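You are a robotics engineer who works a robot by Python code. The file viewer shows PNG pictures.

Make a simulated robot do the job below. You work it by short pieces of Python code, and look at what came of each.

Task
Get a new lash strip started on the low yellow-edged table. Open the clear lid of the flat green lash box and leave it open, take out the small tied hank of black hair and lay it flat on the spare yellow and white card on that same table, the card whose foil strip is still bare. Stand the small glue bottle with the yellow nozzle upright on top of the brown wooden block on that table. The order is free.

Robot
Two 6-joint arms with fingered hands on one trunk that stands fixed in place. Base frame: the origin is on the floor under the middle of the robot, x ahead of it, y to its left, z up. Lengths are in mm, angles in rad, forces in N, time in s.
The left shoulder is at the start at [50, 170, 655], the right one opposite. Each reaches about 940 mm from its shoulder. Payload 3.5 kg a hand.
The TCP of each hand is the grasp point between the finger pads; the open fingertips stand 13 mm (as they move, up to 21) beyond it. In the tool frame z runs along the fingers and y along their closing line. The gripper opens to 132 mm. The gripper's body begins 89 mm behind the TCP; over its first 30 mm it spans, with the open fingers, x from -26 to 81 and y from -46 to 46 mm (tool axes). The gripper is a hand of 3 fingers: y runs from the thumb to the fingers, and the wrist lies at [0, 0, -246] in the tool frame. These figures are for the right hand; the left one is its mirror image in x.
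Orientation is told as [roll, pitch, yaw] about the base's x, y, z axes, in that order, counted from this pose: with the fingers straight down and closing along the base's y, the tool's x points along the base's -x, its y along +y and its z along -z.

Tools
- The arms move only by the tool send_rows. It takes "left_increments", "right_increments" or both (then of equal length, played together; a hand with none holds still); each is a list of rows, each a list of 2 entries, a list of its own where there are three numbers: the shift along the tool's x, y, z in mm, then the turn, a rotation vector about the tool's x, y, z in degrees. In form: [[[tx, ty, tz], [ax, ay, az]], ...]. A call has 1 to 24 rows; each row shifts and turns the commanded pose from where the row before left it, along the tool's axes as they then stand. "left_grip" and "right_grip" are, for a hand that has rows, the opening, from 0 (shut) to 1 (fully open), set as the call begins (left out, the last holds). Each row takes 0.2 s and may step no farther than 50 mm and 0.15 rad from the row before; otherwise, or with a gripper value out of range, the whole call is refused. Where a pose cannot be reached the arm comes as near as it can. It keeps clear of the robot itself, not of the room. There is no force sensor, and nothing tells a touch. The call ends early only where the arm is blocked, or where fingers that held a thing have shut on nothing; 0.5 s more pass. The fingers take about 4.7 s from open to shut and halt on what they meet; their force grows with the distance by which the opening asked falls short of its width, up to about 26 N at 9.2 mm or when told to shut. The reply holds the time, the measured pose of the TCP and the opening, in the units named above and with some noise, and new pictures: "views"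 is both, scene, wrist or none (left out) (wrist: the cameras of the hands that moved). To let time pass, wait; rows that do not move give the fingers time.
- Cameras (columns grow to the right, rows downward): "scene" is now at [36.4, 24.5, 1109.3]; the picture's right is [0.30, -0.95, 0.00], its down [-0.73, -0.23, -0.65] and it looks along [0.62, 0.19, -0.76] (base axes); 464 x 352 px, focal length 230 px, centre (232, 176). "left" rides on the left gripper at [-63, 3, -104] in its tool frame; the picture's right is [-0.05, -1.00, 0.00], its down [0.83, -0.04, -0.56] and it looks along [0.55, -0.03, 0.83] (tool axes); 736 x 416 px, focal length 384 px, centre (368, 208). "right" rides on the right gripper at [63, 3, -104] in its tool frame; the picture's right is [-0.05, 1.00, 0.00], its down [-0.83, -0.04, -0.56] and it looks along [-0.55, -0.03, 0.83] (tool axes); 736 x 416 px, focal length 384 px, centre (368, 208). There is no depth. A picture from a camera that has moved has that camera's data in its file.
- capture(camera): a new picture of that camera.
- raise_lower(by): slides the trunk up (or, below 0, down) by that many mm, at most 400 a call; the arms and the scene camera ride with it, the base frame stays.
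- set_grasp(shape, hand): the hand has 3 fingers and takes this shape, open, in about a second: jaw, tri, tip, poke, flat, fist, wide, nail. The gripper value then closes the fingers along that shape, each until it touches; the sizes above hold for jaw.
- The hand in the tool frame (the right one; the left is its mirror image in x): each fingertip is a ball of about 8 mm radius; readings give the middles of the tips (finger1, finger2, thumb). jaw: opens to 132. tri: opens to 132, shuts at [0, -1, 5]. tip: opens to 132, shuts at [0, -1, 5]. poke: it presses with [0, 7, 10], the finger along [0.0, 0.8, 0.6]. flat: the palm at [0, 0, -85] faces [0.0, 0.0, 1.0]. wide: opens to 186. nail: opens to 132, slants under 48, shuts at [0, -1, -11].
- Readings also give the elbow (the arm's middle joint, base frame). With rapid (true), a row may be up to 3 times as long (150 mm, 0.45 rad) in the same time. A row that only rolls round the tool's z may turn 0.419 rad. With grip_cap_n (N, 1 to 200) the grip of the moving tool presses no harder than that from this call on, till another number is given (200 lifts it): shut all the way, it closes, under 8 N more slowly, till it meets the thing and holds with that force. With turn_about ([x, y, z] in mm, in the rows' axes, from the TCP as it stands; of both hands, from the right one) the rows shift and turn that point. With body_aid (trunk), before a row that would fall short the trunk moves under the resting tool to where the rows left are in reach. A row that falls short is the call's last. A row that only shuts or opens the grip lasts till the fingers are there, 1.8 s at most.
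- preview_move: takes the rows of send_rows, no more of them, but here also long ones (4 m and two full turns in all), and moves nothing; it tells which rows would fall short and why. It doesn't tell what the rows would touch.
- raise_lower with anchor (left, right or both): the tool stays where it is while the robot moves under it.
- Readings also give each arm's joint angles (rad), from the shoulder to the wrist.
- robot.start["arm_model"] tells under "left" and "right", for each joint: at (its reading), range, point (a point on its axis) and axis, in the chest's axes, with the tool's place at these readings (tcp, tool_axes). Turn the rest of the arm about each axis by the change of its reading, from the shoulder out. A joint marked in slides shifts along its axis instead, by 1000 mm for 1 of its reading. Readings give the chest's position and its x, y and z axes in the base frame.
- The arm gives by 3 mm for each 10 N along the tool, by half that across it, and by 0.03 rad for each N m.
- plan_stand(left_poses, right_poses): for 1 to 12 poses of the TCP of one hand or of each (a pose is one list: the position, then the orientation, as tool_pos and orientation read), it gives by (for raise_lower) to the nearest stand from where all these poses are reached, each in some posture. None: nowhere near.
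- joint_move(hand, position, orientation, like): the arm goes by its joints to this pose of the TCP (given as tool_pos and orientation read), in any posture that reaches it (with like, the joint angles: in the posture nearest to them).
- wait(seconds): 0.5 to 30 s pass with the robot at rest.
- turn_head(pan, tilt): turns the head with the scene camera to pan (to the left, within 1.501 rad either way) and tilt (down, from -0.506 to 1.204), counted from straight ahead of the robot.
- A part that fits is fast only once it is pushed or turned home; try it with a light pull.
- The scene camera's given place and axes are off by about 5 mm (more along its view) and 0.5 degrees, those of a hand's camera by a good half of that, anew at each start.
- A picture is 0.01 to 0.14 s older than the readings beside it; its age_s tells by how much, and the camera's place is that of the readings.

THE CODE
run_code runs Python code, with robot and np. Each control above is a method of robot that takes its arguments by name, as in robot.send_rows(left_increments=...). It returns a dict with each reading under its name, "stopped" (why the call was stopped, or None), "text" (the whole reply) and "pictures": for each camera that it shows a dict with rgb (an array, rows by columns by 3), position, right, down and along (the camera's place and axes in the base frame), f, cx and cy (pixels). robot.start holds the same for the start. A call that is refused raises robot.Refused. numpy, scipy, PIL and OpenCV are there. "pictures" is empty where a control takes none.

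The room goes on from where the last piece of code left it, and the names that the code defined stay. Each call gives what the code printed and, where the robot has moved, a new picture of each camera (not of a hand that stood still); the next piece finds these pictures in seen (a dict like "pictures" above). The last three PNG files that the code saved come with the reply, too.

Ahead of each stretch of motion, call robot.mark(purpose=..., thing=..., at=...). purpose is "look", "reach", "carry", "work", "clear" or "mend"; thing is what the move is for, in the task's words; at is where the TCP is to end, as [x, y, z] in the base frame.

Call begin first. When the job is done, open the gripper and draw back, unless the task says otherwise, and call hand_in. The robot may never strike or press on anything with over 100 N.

Request:
begin()

```text
The code runs in /workdir/runs/start0.
time_s: 0.0
left_tool_pos: [527.1, 424.5, 540.9]
left_orientation: [-0.001, 0.002, -0.002]
left_width: 131.6
left_shape: jaw
left_fingertips: [[-11.4, 73.4, 5.2], [12.2, 73.7, 5.0], [-0.3, -74.7, 3.5]]
left_joint angles: [0.489, 1.812, 0.0, 0.138, 0.0, -1.812, 1.082]
left_elbow: [444.0, 377.2, 762.5]
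right_tool_pos: [686.5, -77.7, 517.9]
right_orientation: [-0.001, 0.001, -0.001]
right_width: 131.8
right_shape: jaw
right_fingertips: [[12.3, 73.8, 5.1], [-11.5, 73.7, 5.2], [-0.2, -74.5, 3.3]]
right_joint angles: [-0.145, 1.74, 0.0, 0.234, 0.0, -1.74, -1.426]
right_elbow: [589.5, -89.4, 747.7]
trunk travel left (down, up): [-140.0, 570.0]
chest position: [-0.4, 0.3, 654.4]
chest axes: [[1.0, 0.0, -0.0003], [0.0, 1.0, -0.0004], [0.0003, 0.0004, 1.0]]
head pan, tilt: [0.305, 0.864]
at 0 s; pictures: scene, right, left
```

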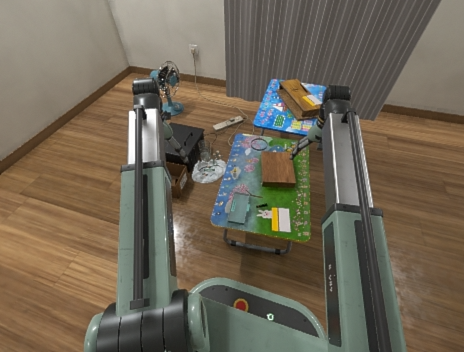

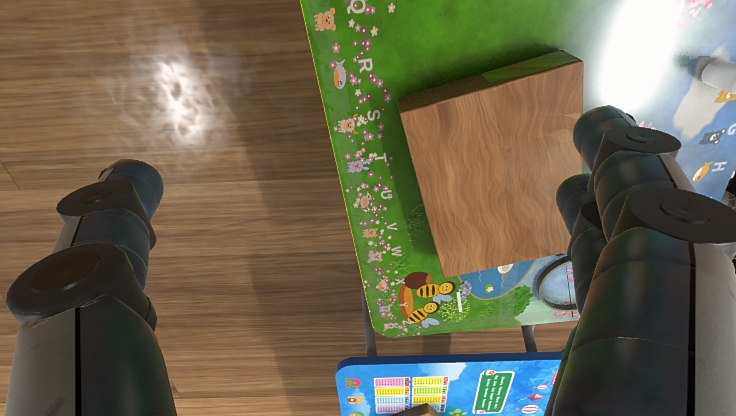

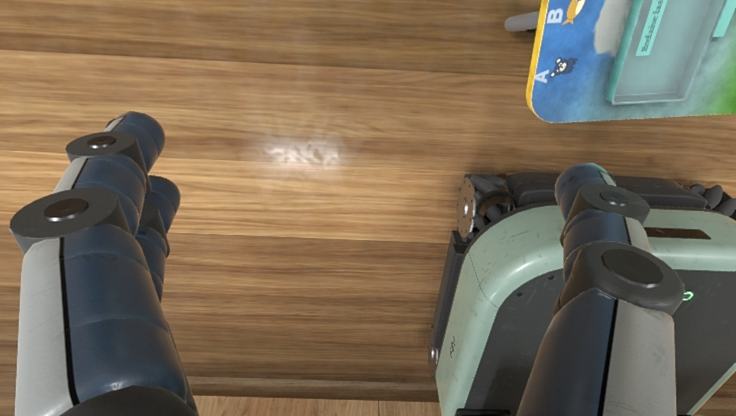

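```python
from PIL import Image
import json
print(robot.start.keys())
for k,v in robot.start['pictures'].items():
    print(k,{a:(b if a!='rgb' else b.shape) for a,b in v.items()})
print(robot.start['arm_model'])
def save(p,name,box=None,s=1):
    im=Image.fromarray(np.asarray(p['rgb']).astype(np.uint8))
    if box: im=im.crop(box)
    im=im.resize((int(im.width*s),int(im.height*s)),Image.LANCZOS)
    im.save(name)
P0=robot.start['pictures']
save(P0['scene'],'s.png',(190,115,330,265),7)
save(P0['left'],'l.png',(500,0,736,140),4)
print([m for m in dir(robot) if not m.startswith('_')])
```

```text
dict_keys(['stopped', 'text', 'time_s', 'left_tool_pos', 'left_orientation', 'left_width', 'left_shape', 'left_fingertips', 'left_joint angles', 'left_elbow', 'right_tool_pos', 'right_orientation', 'right_width', 'right_shape', 'right_fingertips', 'right_joint angles', 'right_elbow', 'trunk travel left (down, up)', 'chest position', 'chest axes', 'head pan, tilt', 'pictures', 'arm_model'])
scene {'position': array([  36.4,   24.5, 1109.3]), 'right': array([ 3.007e-01, -9.537e-01,  3.000e-04]), 'down': array([-0.7258, -0.229 , -0.6487]), 'along': array([ 0.6187,  0.1948, -0.7611]), 'f': 230.1, 'cx': 232.0, 'cy': 176.0, 'age_s': 0.048, 'rgb': (352, 464, 3)}
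right {'position': array([624.5, -74.4, 622.6]), 'right': array([0.0538, 0.9986, 0.0012]), 'down': array([ 0.8305, -0.0454,  0.5553]), 'along': array([ 0.5545, -0.0288, -0.8317]), 'f': 384.0, 'cx': 368.0, 'cy': 208.0, 'age_s': 0.027, 'rgb': (416, 736, 3)}
left {'position': array([591.2, 427.6, 644.9]), 'right': array([ 5.200e-02, -9.987e-01,  7.000e-04]), 'down': array([-0.8298, -0.0429,  0.5564]), 'along': array([-0.5557, -0.0296, -0.8309]), 'f': 384.0, 'cx': 368.0, 'cy': 208.0, 'age_s': 0.05, 'rgb': (416, 736, 3)}
{'left': {'at': [0.48887, 1.81165, 0.00017, 0.13701, 0.0, -1.8113, 1.08176], 'range': [[-1.8675, 1.8675], [0.66323, 2.40855], [0.0, 0.0], [0.0, 0.27925], [-2.86234, 2.86234], [-2.00713, 2.00713], [-3.00197, 3.00197]], 'point': [[49.9, 169.8, -129.2], [49.8, 169.7, 0.8], [307.0, 306.5, 72.5], [441.7, 378.1, 110.0], [441.7, 378.1, 110.0], [527.4, 423.7, 133.9], [527.5, 423.7, 68.9]], 'axis': [[-0.0003, -0.0004, 1.0], [0.4696, -0.8829, -0.0002], [0.0, 0.0, 0.0], [0.8573, 0.4559, 0.239], [-0.8573, -0.4559, -0.239], [0.4696, -0.8829, -0.0002], [-0.0006, -0.0006, 1.0]], 'slides': [False, False, False, True, False, False, False], 'tcp': [527.6, 423.9, -112.4], 'tool_axes': [[-1.0, 0.0003, -0.0006], [0.0003, 1.0, 0.0006], [0.0006, 0.0006, -1.0]]}, 'right': {'at': [-0.14434, 1.74044, 0.0, 0.233, 0.0, -1.74044, -1.42663], 'range': [[-1.8675, 1.8675], [0.66323, 2.40855], [0.0, 0.0], [0.0, 0.27925], [-2.86234, 2.86234], [-2.00713, 2.00713], [-3.00197, 3.00197]], 'point': [[49.9, -170.2, -129.4], [49.8, -170.3, 0.6], [342.4, -127.8, 51.4], [589.2, -91.9, 94.2], [589.2, -91.9, 94.2], [686.8, -77.7, 111.1], [686.8, -77.7, 46.1]], 'axis': [[0.0003, 0.0004, -1.0], [0.1438, -0.9896, -0.0004], [0.0, 0.0, 0.0], [0.9754, 0.1417, 0.1692], [0.9754, 0.1417, 0.1692], [0.1438, -0.9896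, -0.0003], [0.0002, 0.0003, -1.0]], 'slides': [False, False, False, True, False, False, False], 'tcp': [686.8, -77.7, -135.2], 'tool_axes': [[-1.0, 0.0, -0.0002], [0.0, 1.0, 0.0003], [0.0002, 0.0003, -1.0]]}}
['Refused', 'start']
at 0 s; pictures: s.png, l.png
```

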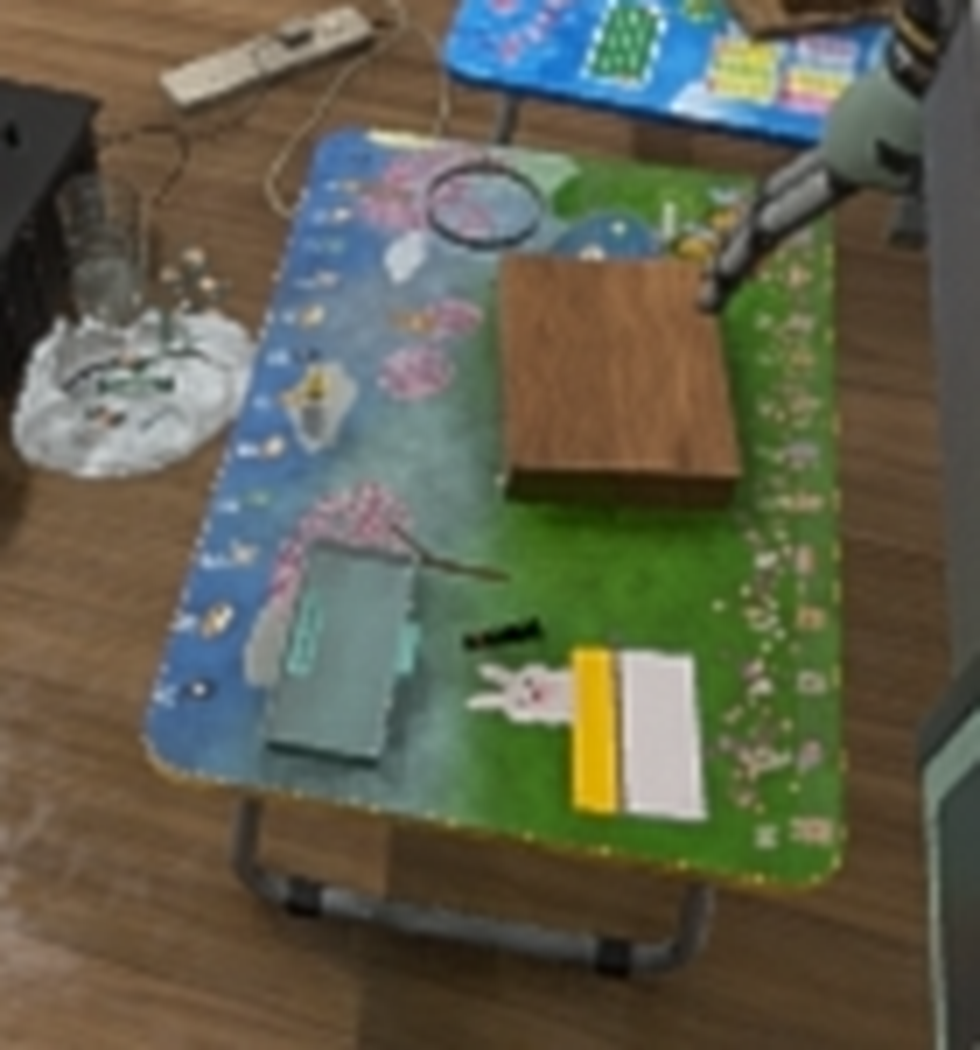

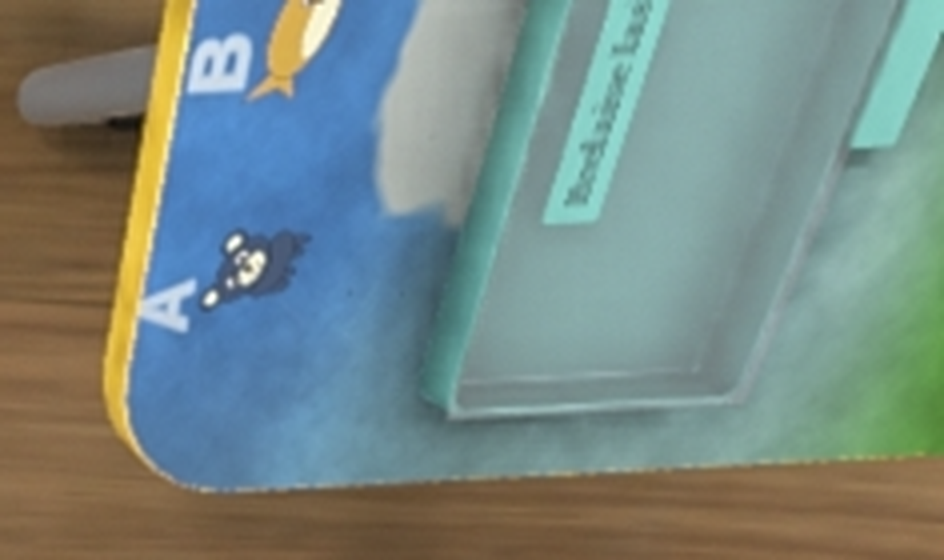

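```python
def ray(p,u,v):
    d=np.array(p['along'])+np.array(p['right'])*(u-p['cx'])/p['f']+np.array(p['down'])*(v-p['cy'])/p['f']
    return np.array(p['position'],float),d/np.linalg.norm(d)
def onz(p,u,v,z):
    o,d=ray(p,u,v); return o+d*(z-o[2])/d[2]
def tri(*obs):
    A=np.zeros((3,3));b=np.zeros(3);R=[]
    for p,u,v in obs:
        o,d=ray(p,u,v);M=np.eye(3)-np.outer(d,d);A+=M;b+=M@o;R.append((o,M))
    x=np.linalg.solve(A,b)
    return x.round(1),[round(float(np.linalg.norm(M@(x-o))),1) for o,M in R]
def proj(p,x):
    d=np.array(x,float)-p['position'];z=d@p['along']
    return np.array([p['cx']+p['f']*(d@p['right'])/z,p['cy']+p['f']*(d@p['down'])/z])
S,L,R_=P0['scene'],P0['left'],P0['right']
print('bear',tri((S,218.1,213.6),(L,563.7,66.3)))
print('boxcorner',tri((S,190+268/7,115+742/7),(L,500+450/4,413/4)))
print('boxcorner2',tri((S,190+380/7,115+755/7),(L,500+742/4,402/4)))
print('block near right',tri((S,190+740/7,115+476/7),(R_,400,112)))
print('block near left',tri((S,190+510/7,115+468/7),(R_,583,61)))
print('block far right',tri((S,190+705/7,115+262/7),(R_,444,277)))
def avg(cam,n=8):
    ps=[robot.capture(camera=cam)['pictures'][cam] for i in range(n)]
    p=dict(ps[-1]);p['rgb']=np.mean([q['rgb'].astype(float) for q in ps],0)
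    for k in ['position','right','down','along']: p[k]=np.mean([q[k] for q in ps],0)
    return p
SA=avg('scene');RA=avg('right')
save(SA,'s.png',(205,150,305,240),10)
save(RA,'r.png',(536,0,736,200),5)
save(SA,'s2.png',None,2.5)
```

```text
bear (array([508.2, 234.4, 261.2]), [0.6, 0.6])
boxcorner (array([479.7, 180.4, 274.2]), [0.5, 0.5])
boxcorner2 (array([487.9, 115.1, 280.2]), [0.6, 0.6])
block near right (array([740.5, -53.5, 301.2]), [1.0, 1.0])
block near left (array([704. ,  90.3, 302.7]), [3.4, 3.4])
block far right (array([938.6,  -4.2, 298. ]), [2.2, 2.2])
at 0 s; pictures: s.png, r.png, s2.png
```

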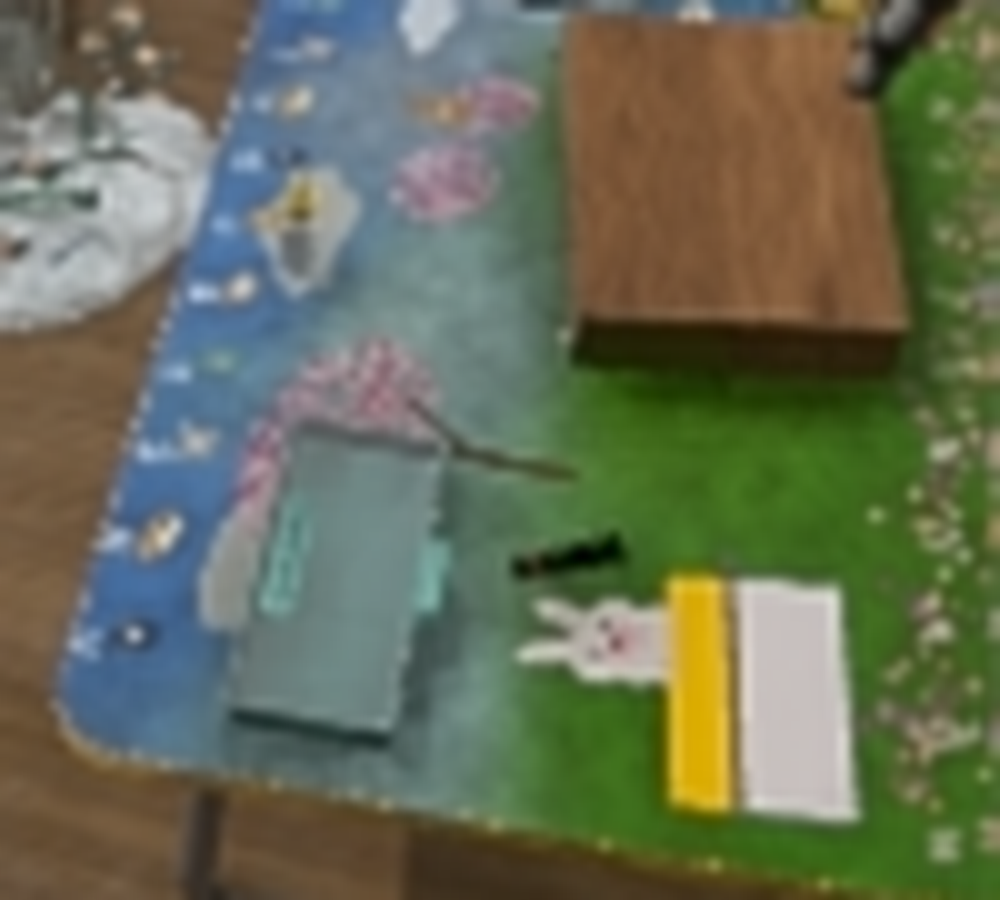

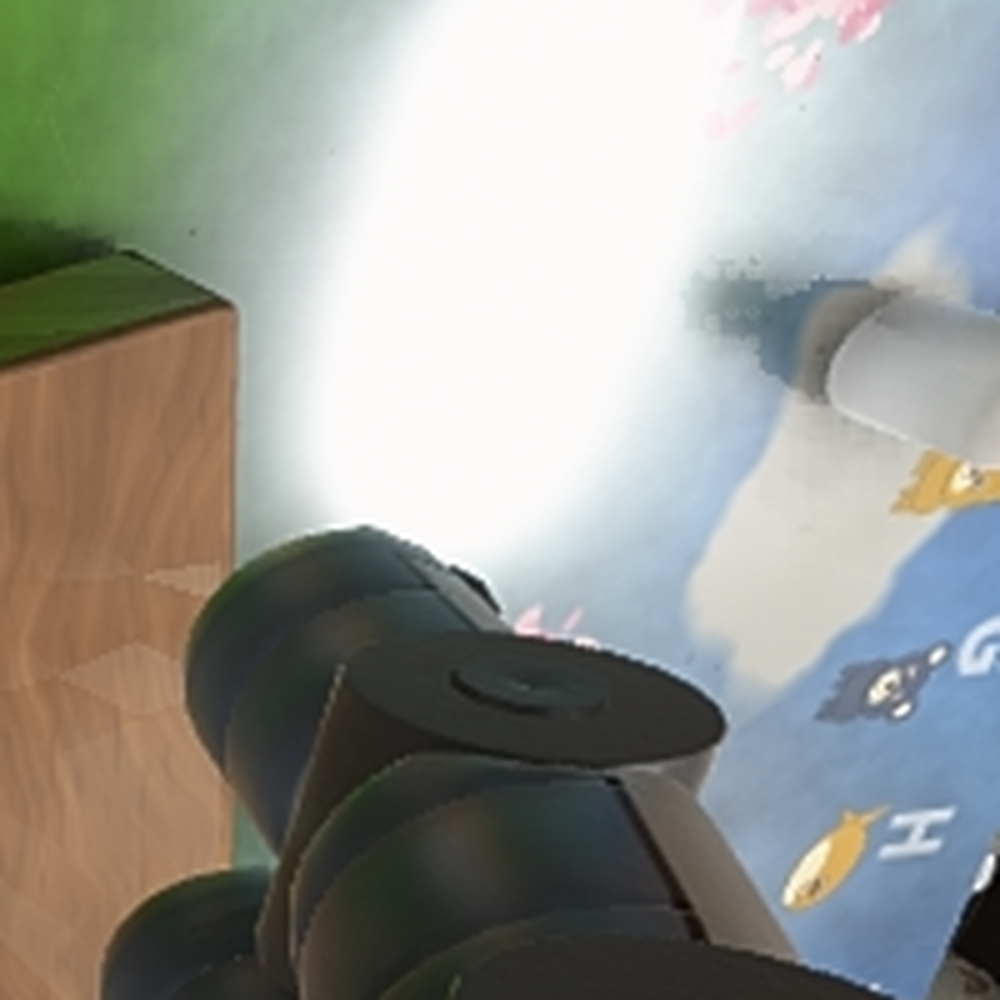

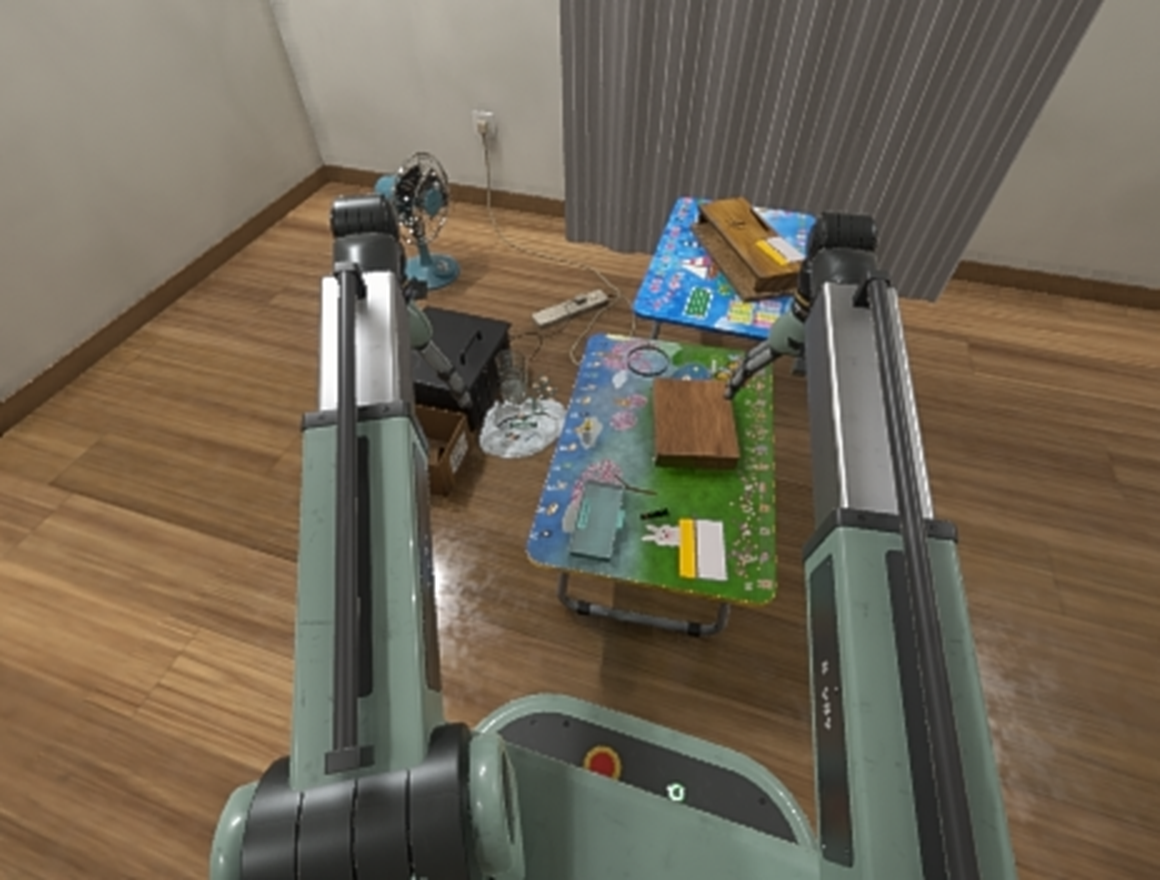

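```python
import cv2
from scipy.spatial.transform import Rotation as Rot
def ortho(p,name,z,x0,x1,y0,y1,s=3,grid=20):
    xs=x1-np.arange(int((x1-x0)*s))/s; ys=y1-np.arange(int((y1-y0)*s))/s
    X,Y=np.meshgrid(xs,ys,indexing='ij')
    D=np.stack([X,Y,np.full_like(X,z)],-1)-p['position']
    Z=D@p['along'];U=p['cx']+p['f']*(D@p['right'])/Z-0.5;V=p['cy']+p['f']*(D@p['down'])/Z-0.5
    im=cv2.remap(np.asarray(p['rgb']).astype(np.uint8),U.astype(np.float32),V.astype(np.float32),cv2.INTER_CUBIC)
    ov=im.copy()
    for x in range(int(np.ceil(x0/grid)*grid),int(x1),grid):
        r=int((x1-x)*s);cv2.line(ov,(0,r),(im.shape[1],r),(255,255,255),1)
    for y in range(int(np.ceil(y0/grid)*grid),int(y1),grid):
        c=int((y1-y)*s);cv2.line(ov,(c,0),(c,im.shape[0]),(255,255,255),1)
    im=cv2.addWeighted(im,0.8,ov,0.2,0)
    for x in range(int(np.ceil(x0/grid)*grid),int(x1),grid):
        cv2.putText(im,str(x),(2,int((x1-x)*s)-2),0,0.4,(255,0,0),1)
    for y in range(int(np.ceil(y0/grid)*grid),int(y1),grid):
        cv2.putText(im,str(y),(int((y1-y)*s)+2,12),0,0.4,(255,0,0),1)
    Image.fromarray(im).save(name)
ortho(SA,'o.png',261,420,960,-140,340,2,40)
LA=avg('left')
ortho(LA,'o2.png',278,440,600,60,260,4,20)
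for n,(u,v,z) in dict(bNL=(228.3,221.2,278),bNR=(243.8,223.2,278),bFR=(249.6,195.2,278),bFL=(234.5,192.7,278),tab1=(248.5,211,278),tab2=(249.7,204,278),blk1=(256.3,207,263),blk2=(267.5,204.6,263),bot=(235,176.5,261)).items(): print(n,onz(SA,u,v,z).round(1))
print(onz(RA,536+830/5,375/5,261),onz(RA,536+900/5,292/5,261))
```

```text
bNL [477.3 179.  278. ]
bNR [487.5 116.5 278. ]
bFR [629.  129.3 278. ]
bFL [622.  197.1 278. ]
tab1 [548.7 113.  278. ]
tab2 [584.2 117.1 278. ]
blk1 [587.7  87.6 263. ]
blk2 [614.4  43.8 263. ]
bot [727.3 226.8 261. ]
[735.36653465 227.99711751 261.        ] [721.10665534 234.3285622  261.        ]
at 0 s; pictures: o.png, o2.png
```

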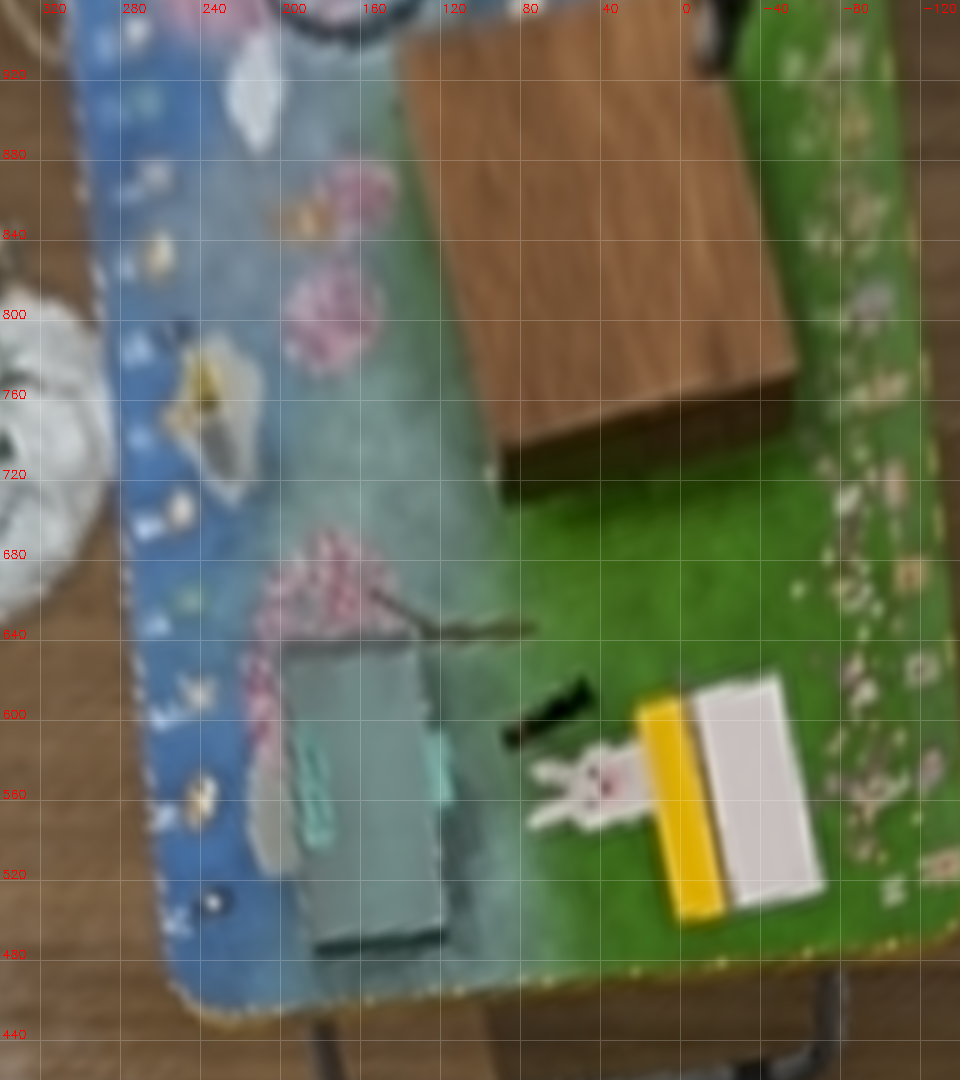

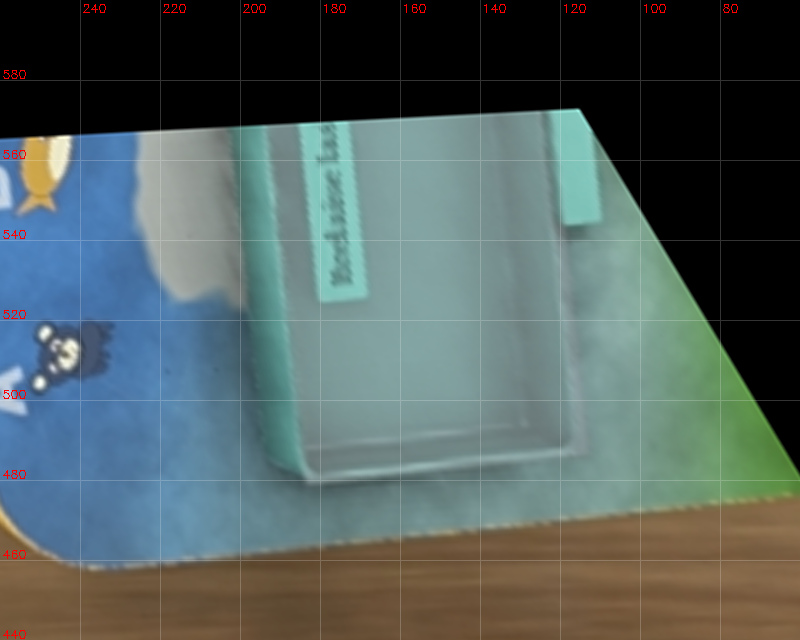

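```python
R0=np.diag([-1.,1,-1])
def RM(r,p,y,deg=True): return Rot.from_euler('xyz',[r,p,y],degrees=deg).as_matrix()@R0
def rpy(R): return Rot.from_matrix(R@R0).as_euler('xyz')
cmd={h:(np.array(robot.start[h+'_tool_pos'],float),RM(0,0,0)) for h in ['left','right']}
last=robot.start
def rows_from(h,poses):
    p,R=cmd[h];rows=[]
    for q,Q in poses:
        rows.append([(R.T@(q-p)).round(3).tolist(),Rot.from_matrix(R.T@Q).as_rotvec(degrees=True).round(4).tolist()]);p,R=q,Q
    return rows
def seg(a,b,step=30,ang=6,n=None,ease=True):
    (p,R),(q,Q)=a,b;q=np.array(q,float)
    rv=Rot.from_matrix(R.T@Q).as_rotvec()
    if n is None: n=max(1,int(np.ceil(max(np.linalg.norm(q-p)/step,np.degrees(np.linalg.norm(rv))/ang))))
    out=[]
    for i in range(1,n+1):
        t=i/n
        if ease and n>2: t=0.5*t+0.5*(3*t*t-2*t**3)
        out.append((p+(q-p)*t,R@Rot.from_rotvec(rv*t).as_matrix()))
    return out
def rep(r,h):
    print(h,'t',r['time_s'],'stop',r['stopped'],'pos',r[h+'_tool_pos'],'rpy',np.degrees(r[h+'_orientation']).round(1),'w',r[h+'_width'],'| cmd',cmd[h][0].round(1),np.degrees(rpy(cmd[h][1])).round(1))
    print('  tips',r[h+'_fingertips'],'q',r[h+'_joint angles'],'chest',r['chest position'])
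def play(h,poses,grip=None,views='wrist',**kw):
    global last
    a={h+'_increments':rows_from(h,poses)}
    if grip is not None: a[h+'_grip']=grip
    if views: a['views']=views
    r=robot.send_rows(**a,**kw);cmd[h]=poses[-1];last=r;rep(r,h)
    if r['stopped']: print(r['text'])
    return r
def prev(h,poses):
    print(robot.preview_move(**{h+'_increments':rows_from(h,poses)})['text'])
def tips(r,h):
    R=RM(*r[h+'_orientation'],deg=False);return np.array(r[h+'_tool_pos'])+np.array(r[h+'_fingertips'])@R.T
path=seg(cmd['right'],([520,75,430],RM(14,0,5.5)))
prev('right',path)
robot.mark(purpose='reach',thing='clear lid of the lash box',at=[520,75,430])
r=play('right',path)
R1=avg('right',5);save(R1,'r.png',None,2)
```

```text
every row is in reach
right fingertips at the last pose, as now bent (base frame): [[501.0, 147.0, 444.0], [525.0, 149.0, 444.0], [527.0, 4.0, 409.0]]
right t 2.4 stop None pos [520.6, 76.7, 432.3] rpy [13.9 -0.1  5.3] w 131.8 | cmd [520.  75. 430.] [14.   0.   5.5]
  tips [[12.3, 73.8, 5.1], [-11.5, 73.7, 5.2], [-0.2, -74.5, 3.3]] q [-0.375, 1.602, 0.0, 0.091, 0.232, -1.532, -1.29] chest [-0.5, 0.3, 654.4]
at 2 s; pictures: scene, right, r.png
```

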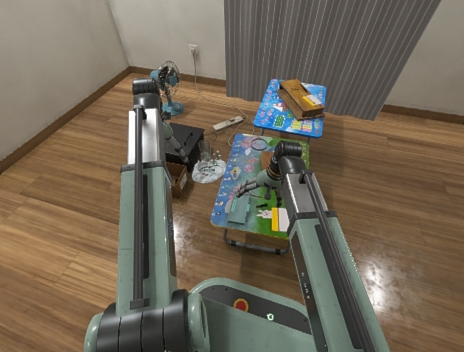

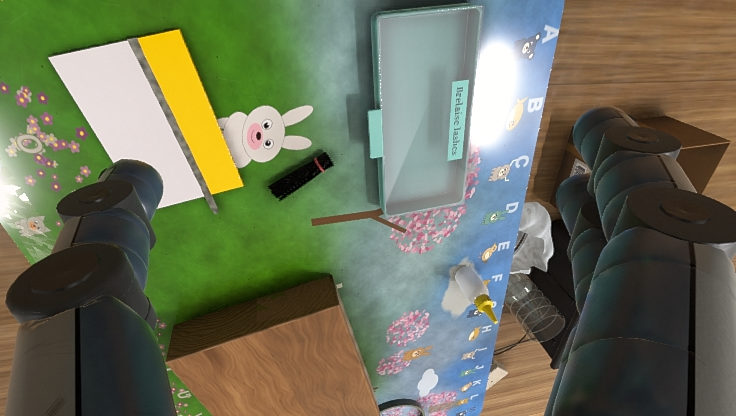

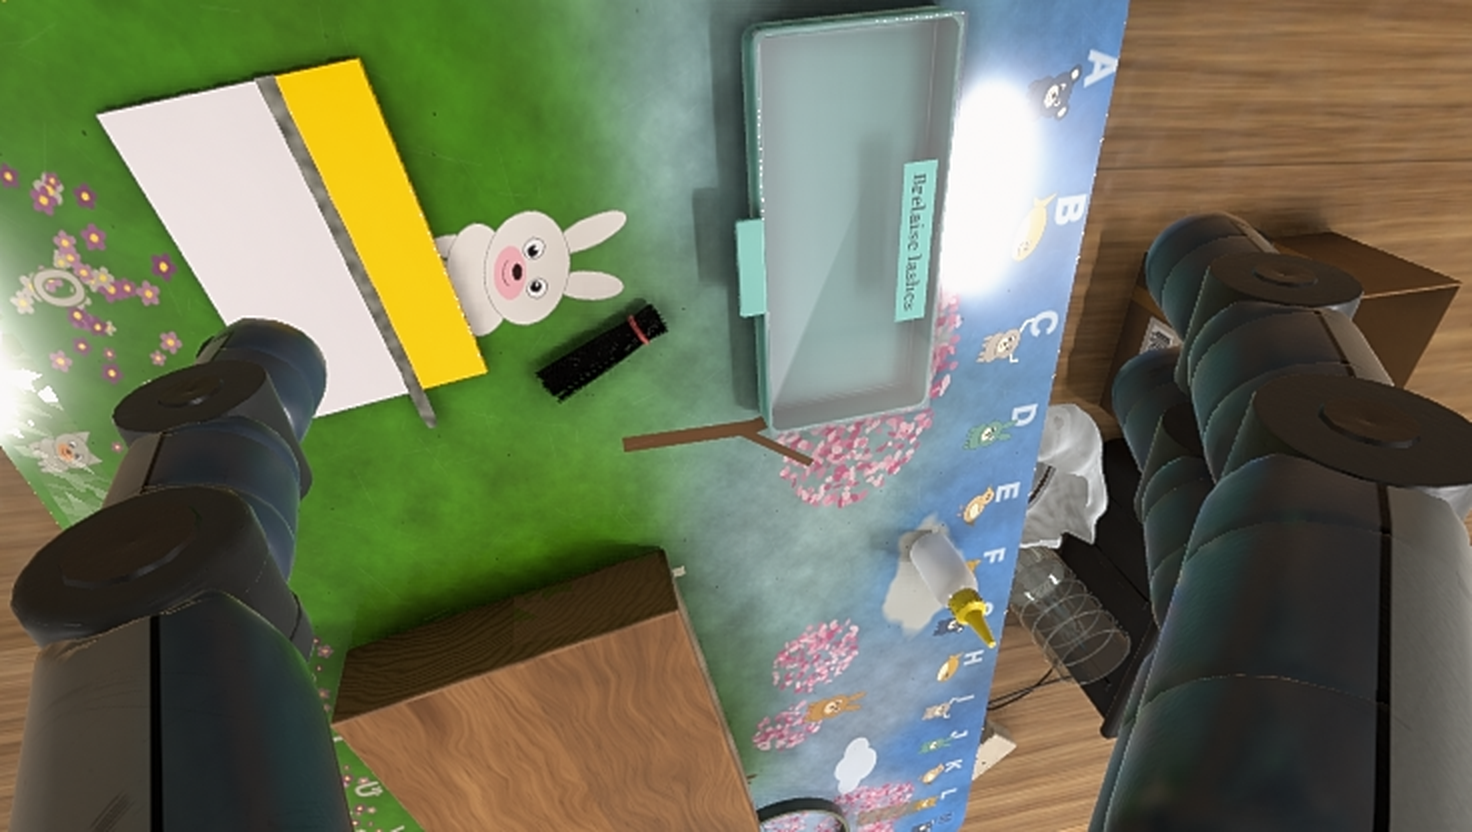

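```python
save(R1,'a.png',(340,0,500,230),5)
save(R1,'b.png',(430,245,520,335),10)
save(LA,'c.png',(596,0,736,115),8)
print(R1['position'],R1['along'])
```

```text
[459.3  47.3 532.9] [ 0.538   0.2219 -0.8132]
at 2 s; pictures: a.png, b.png, c.png
```

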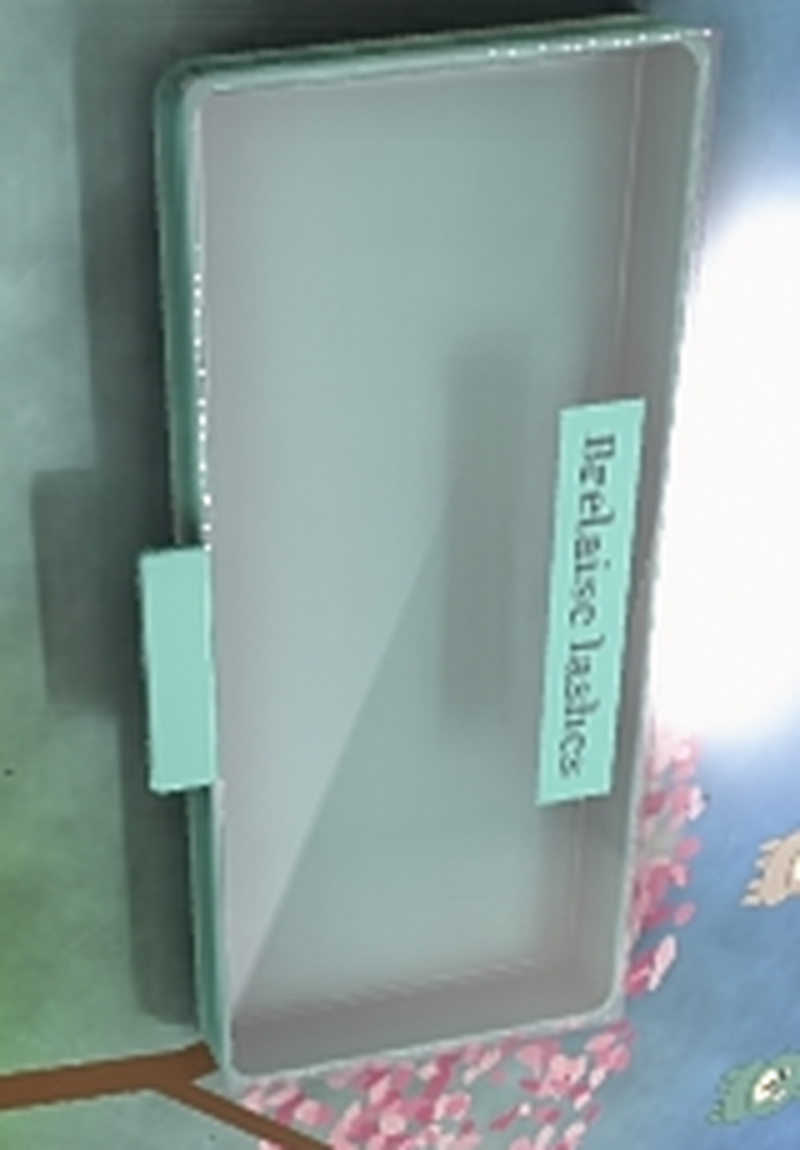

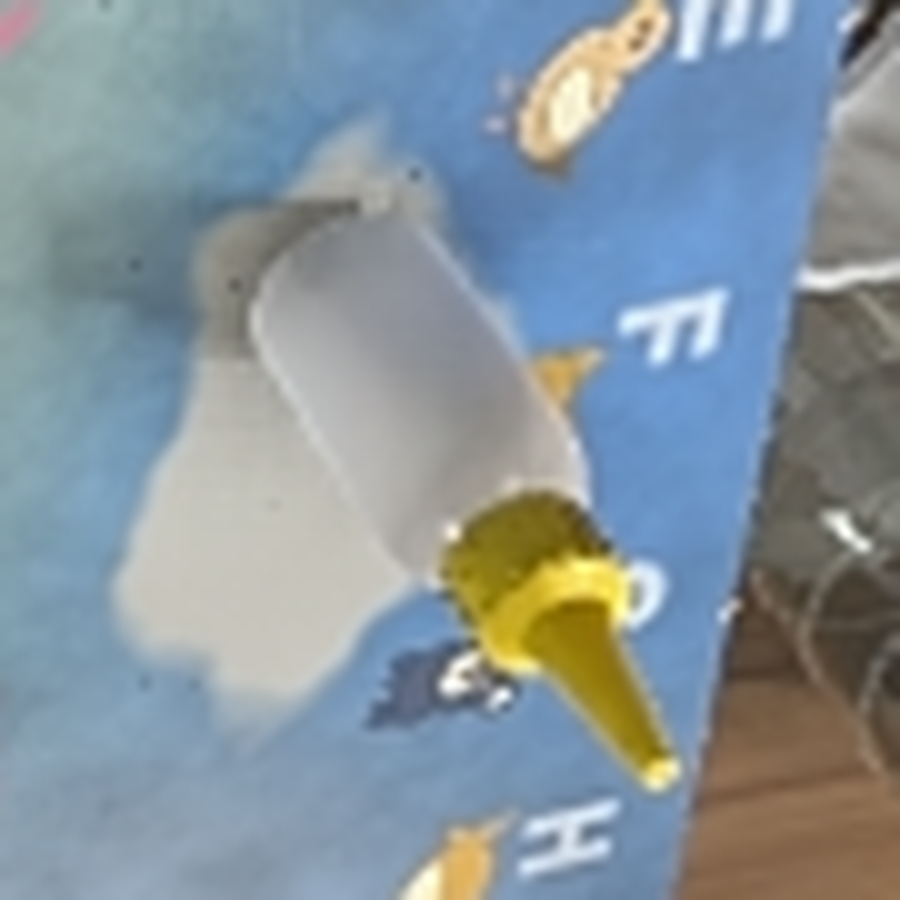

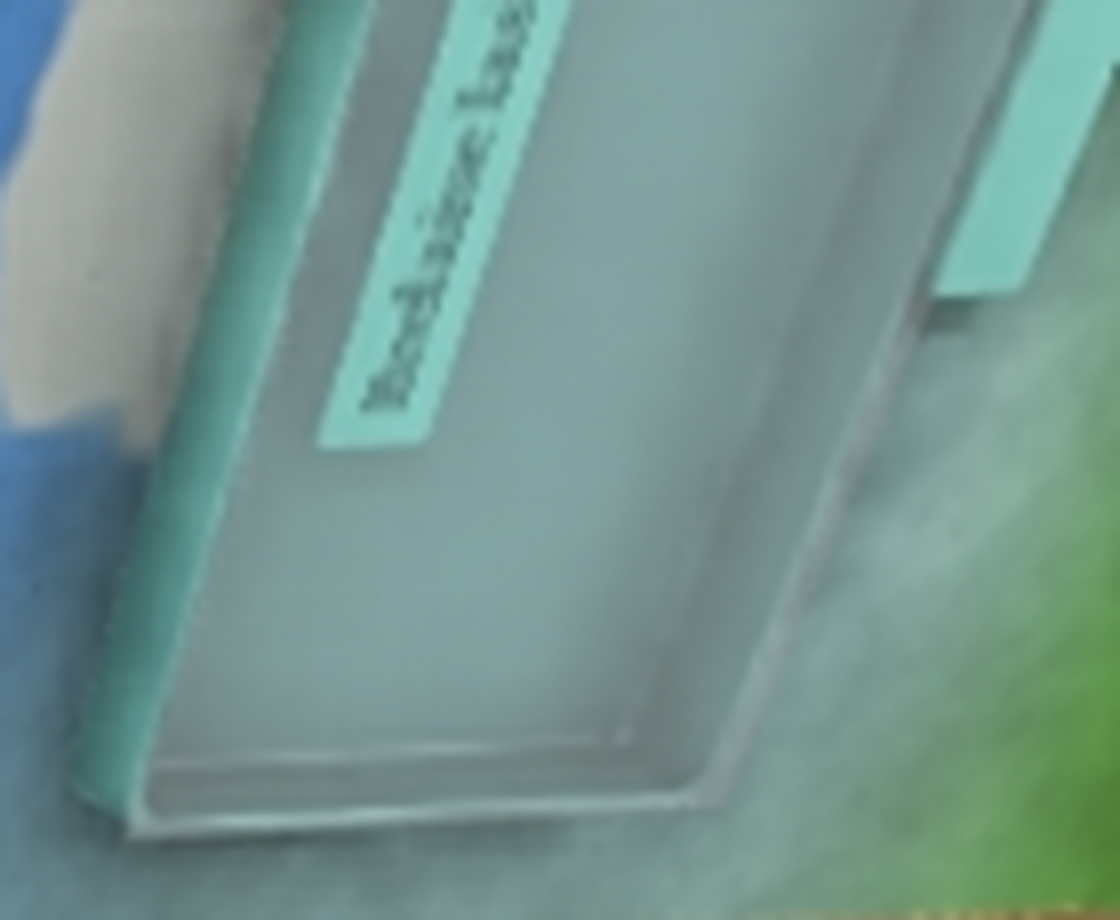

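```python
A=lambda u,v:(R1,340+u/5,v/5)
C=lambda u,v:(LA,596+u/8,v/8)
print('tab outer near',tri(A(143,552),C(1022,291)))
print('tab inner near',tri(A(207,547),C(934,296)))
print('label a',tri(A(562,405),C(427,443)))
print('label b',tri(A(645,398),C(316,449)))
print('lid NL',tri(A(718,30),C(127,841)))
print('lid NR',tri(A(186,82),C(722,806)))
print('bear',tri((R1,526.5,48.5),(LA,562.7,66.3)))
print('A apex',tri((R1,557,34.5),(LA,533.5,77.5)))
for z in [281,283]:
  print(z,[onz(*A(u,v),z).round(1) for u,v in [(143,552),(154,793),(216,783),(718,30),(624,1022),(226,1092),(186,82)]])
print('bottom',[onz(*A(u,v),261).round(1) for u,v in [(157,100),(200,1030)]],onz(*C(75,780),261),onz(*C(285,5),261))
B=lambda u,v:(R1,430+u/10,245+v/10)
print('H',tri(B(570,838),(RA,536+915/5,832/5)),'bear2',tri(B(462,682),(RA,536+887/5,690/5)))
print('blockcorner',tri((R1,339.5,305),(RA,536+234/5,306/5)),tri((R1,332,274.5),(RA,536+127/5,250/5)),tri((R1,166.5,360.5),(RA,400.5,112.5)))
print('bottle base',onz(*B(342,292),261))
```

```text
tab outer near (array([545.2, 112.9, 282. ]), [0.1, 0.1])
tab inner near (array([544.5, 122.2, 282.1]), [0.2, 0.2])
label a (array([526.4, 171.8, 283.3]), [0.2, 0.2])
label b (array([525.4, 184.1, 283.8]), [0.0, 0.0])
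lid NL (array([479.9, 186. , 282.2]), [0.1, 0.1])
lid NR (array([487.2, 116. , 281.3]), [0.5, 0.5])
bear (array([509., 237., 265.]), [0.4, 0.4])
A apex (array([498.2, 261.1, 264.2]), [0.9, 0.9])
281 [array([545.4, 113.2, 281. ]), array([582.3, 116.4, 281. ]), array([581.3, 126. , 281. ]), array([479.9, 186.7, 281. ]), array([632.2, 202.6, 281. ]), array([638. , 131.3, 281. ]), array([486.8, 116.2, 281. ])]
283 [array([544.7, 112.7, 283. ]), array([581.3, 115.9, 283. ]), array([580.4, 125.4, 283. ]), array([479.7, 185.6, 283. ]), array([630.8, 201.4, 283. ]), array([636.6, 130.6, 283. ]), array([486.6, 115.7, 283. ])]
bottom [array([491.1, 117.8, 261. ]), array([638.3, 132.3, 261. ])] [480.8361385  181.65359055 261.        ] [566.80048947 192.66874259 261.        ]
H (array([828.7, 278.2, 266.9]), [1.6, 1.6]) bear2 (array([795. , 256.3, 268.5]), [2.1, 2.1])
blockcorner (array([704.5,  89.3, 307.4]), [1.5, 1.5]) (array([704. ,  88.8, 269.2]), [1.1, 1.1]) (array([739. , -53.5, 305.7]), [1.2, 1.2])
bottle base [735.93229109 231.47574708 261.        ]
at 2 s; pictures: none, as the robot has not moved
```

```python
yaw=5.7
e=np.array([np.cos(np.radians(yaw)),np.sin(np.radians(yaw)),0]);n=np.array([-e[1],e[0],0]);ez=np.array([0,0,1.])
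TH=np.array([-0.2,-74.5,3.3])
tab=np.array([561.,114.2,282])
def thumbpose(c,roll):
    R=RM(roll,0,yaw);return (np.array(c,float)-R@TH,R)
c=tab-22*n;c[2]=292
goal=thumbpose(c,58)
path=seg(cmd['right'],goal,step=22,ang=5.5)
print([ (p+R@TH).round(0).tolist() for p,R in path])
prev('right',path)
robot.mark(purpose='reach',thing='clear lid of the lash box',at=goal[0].tolist())
r=play('right',path)
R2=avg('right',5);save(R2,'r.png',None,2);print(tips(r,'right'))
L2=avg('left',3);save(L2,'c.png',(596,0,736,115),6)
```

```text
[[530.0, 9.0, 400.0], [534.0, 17.0, 387.0], [538.0, 26.0, 372.0], [543.0, 38.0, 355.0], [548.0, 50.0, 339.0], [553.0, 63.0, 324.0], [557.0, 75.0, 310.0], [561.0, 85.0, 299.0], [563.0, 92.0, 292.0]]
every row is in reach
right fingertips at the last pose, as now bent (base frame): [[543.0, 171.0, 418.0], [567.0, 173.0, 418.0], [563.0, 93.0, 292.0]]
right t 5.4 stop None pos [559.7, 129.5, 358.3] rpy [57.9 -0.1  5.5] w 131.8 | cmd [559.3 128.8 356.9] [58.   0.   5.7]
  tips [[12.3, 73.8, 5.1], [-11.5, 73.7, 5.2], [-0.2, -74.5, 3.3]] q [-0.169, 1.272, 0.0, 0.143, 1.047, -1.354, -1.791] chest [-0.5, 0.3, 654.4]
[[543.2208186  171.68482952 418.07137056]
 [566.90833871 173.99748584 417.95730137]
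 [563.49378792  92.86588543 293.45611962]]
at 5 s; pictures: scene, right, r.png, c.png
```

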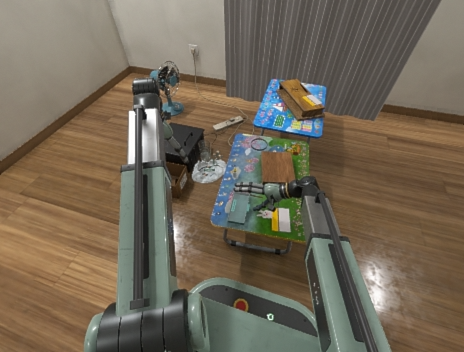

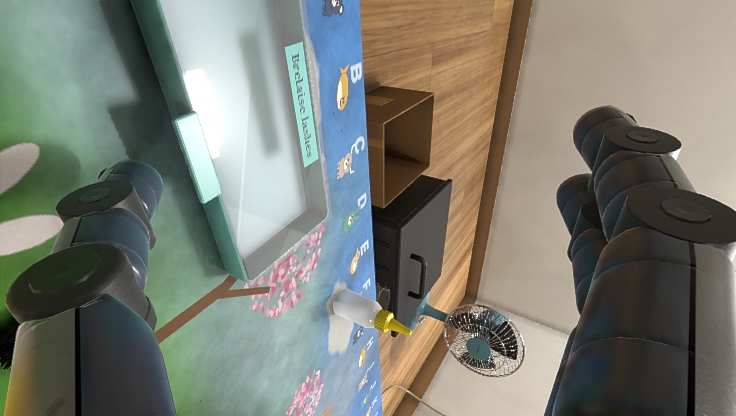

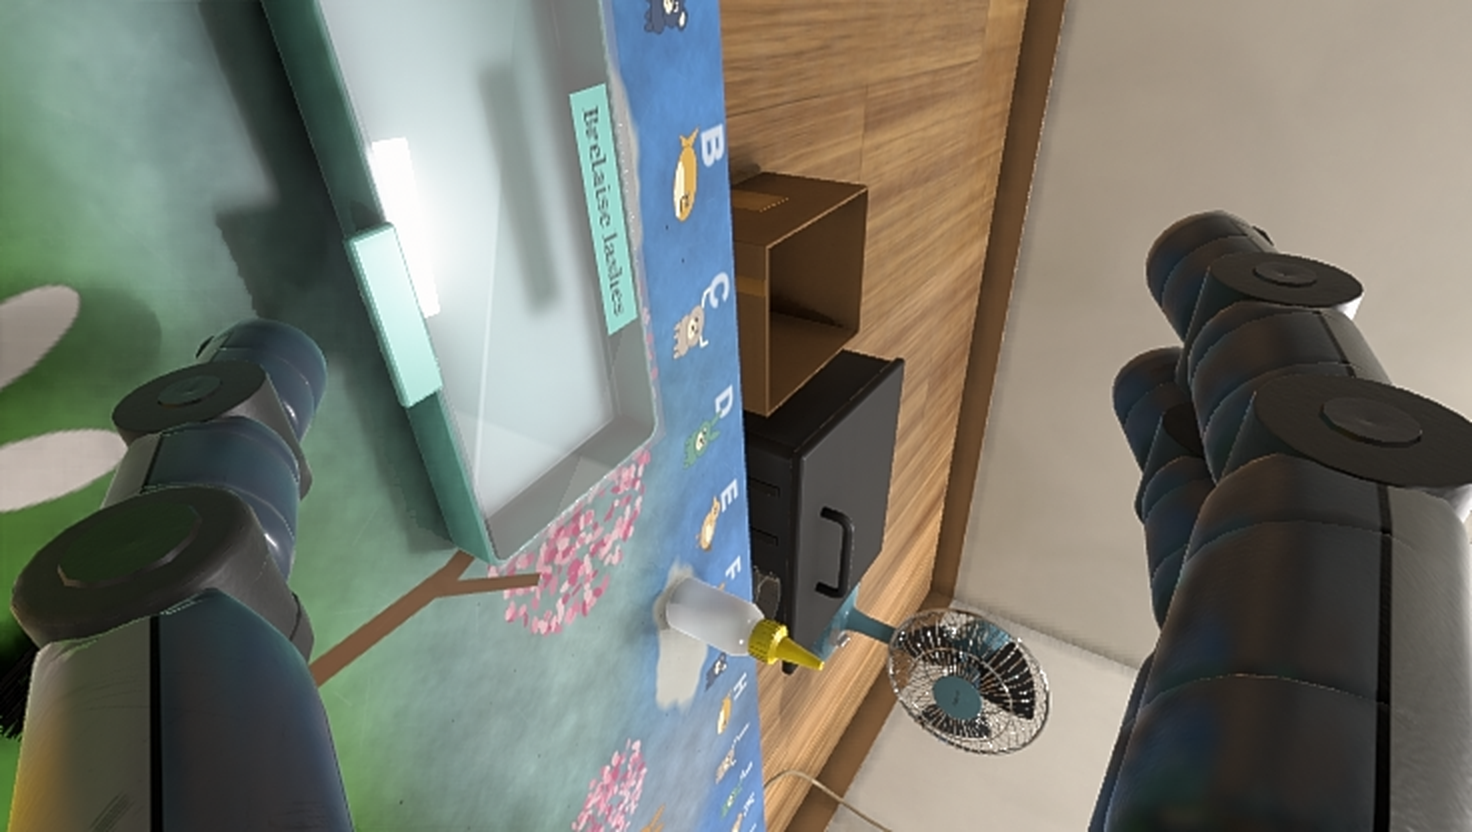

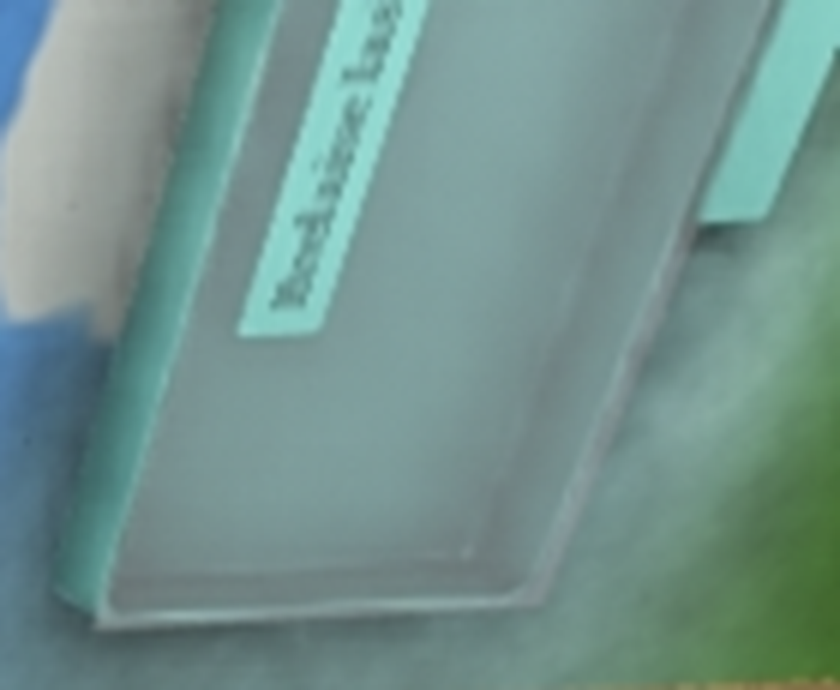

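```python
from scipy.optimize import least_squares
def warp(p,z,x0,x1,y0,y1,s):
    xs=x0+np.arange(int((x1-x0)*s))/s; ys=y0+np.arange(int((y1-y0)*s))/s
    X,Y=np.meshgrid(xs,ys,indexing='ij')
    D=np.stack([X,Y,np.full_like(X,z)],-1)-p['position']
    Z=D@p['along'];U=p['cx']+p['f']*(D@p['right'])/Z-0.5;V=p['cy']+p['f']*(D@p['down'])/Z-0.5
    ok=(Z>0).all() and U.min()>0 and V.min()>0 and U.max()<p['rgb'].shape[1]-1 and V.max()<p['rgb'].shape[0]-1
    return cv2.remap(np.asarray(p['rgb']).astype(np.float32),U.astype(np.float32),V.astype(np.float32),cv2.INTER_LINEAR),ok
def hp(a): return cv2.GaussianBlur(a,(0,0),1.5)-cv2.GaussianBlur(a,(0,0),8)
def matches(pa,pb,z=264,thr=0.85):
    out=[]
    for x in range(470,1000,16):
      for y in range(-130,300,16):
        a,ok=warp(pa,z,x-11,x+11,y-11,y+11,3)
        if not ok: continue
        b,ok=warp(pb,z,x-18,x+18,y-18,y+18,3)
        if not ok: continue
        a=hp(a);b=hp(b)
        g=a.mean(2);gx,gy=np.gradient(g);ev=np.linalg.eigvalsh([[np.mean(gx*gx),np.mean(gx*gy)],[np.mean(gx*gy),np.mean(gy*gy)]])
        if ev[0]<0.8 or ev[0]/ev[1]<0.2: continue
        m=cv2.matchTemplate(b,a,cv2.TM_CCOEFF_NORMED);i,j=np.unravel_index(m.argmax(),m.shape)
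        if m.max()<thr or i in(0,m.shape[0]-1) or j in (0,m.shape[1]-1): continue
        out.append((proj(pa,[x,y,z]),proj(pb,[x+i/3-7,y+j/3-7,z])))
    return out
pairs=[(R1,'r',R2,'r'),(R1,'r',RA,'r'),(R1,'r',LA,'l'),(R2,'r',RA,'r'),(R2,'r',LA,'l')]
MM=[]
for pa,ca,pb,cb in pairs:
    m=matches(pa,pb);MM.append(m)
    print(len(m),[tri((pa,*a),(pb,*b))[0].tolist() for a,b in m][::2])
print('tab',tri(A(143,552),(R2,352/2,238/2)),tri(A(154,793),(R2,413/2,404/2)),tri(A(562,405),(R2,570/2,94/2)))
print('nozzle',tri(B(660,772),(R2,823/2,665/2)))
print([proj(R2,t) for t in tips(r,'right')])
save(R2,'a.png',(40,90,240,240),6)
```

```text
43 [[548.0, 250.7, 268.1], [595.3, 251.2, 267.5], [611.0, 235.4, 267.6], [611.2, 267.1, 267.3], [626.9, 251.4, 267.3], [642.7, 251.5, 267.2], [658.3, 141.1, 267.6], [658.4, 172.6, 267.5], [658.4, 204.2, 267.3], [658.6, 251.7, 267.1], [674.4, 157.1, 267.2], [674.3, 188.7, 267.1], [690.5, 157.4, 266.7], [690.3, 188.9, 266.9], [706.2, 236.4, 266.7], [722.0, 252.4, 266.5], [770.9, 190.0, 265.5], [803.7, 206.4, 264.6], [834.7, 269.8, 265.0], [867.6, 270.6, 264.3], [883.8, 270.7, 264.2], [916.4, 287.2, 263.7]]
5 [[820.3, 254.3, 266.9], [835.8, 269.9, 267.0], [866.5, -63.6, 267.2]]
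2 [[502.0, 237.2, 265.0]]
3 [[793.7, 258.0, 262.4], [843.2, 274.5, 262.0]]
0 []
tab (array([542.4, 110.9, 289.8]), [0.0, 0.0]) (array([575.8, 113.3, 292.6]), [0.7, 0.7]) (array([525. , 169.5, 288. ]), [0.0, 0.0])
nozzle (array([727.3, 227.3, 332.8]), [1.3, 1.3])
[array([613.0627957 , 136.79872321]), array([591.63411038, 202.05495286]), array([148.90877626, 196.38896707])]
at 5 s; pictures: a.png
```

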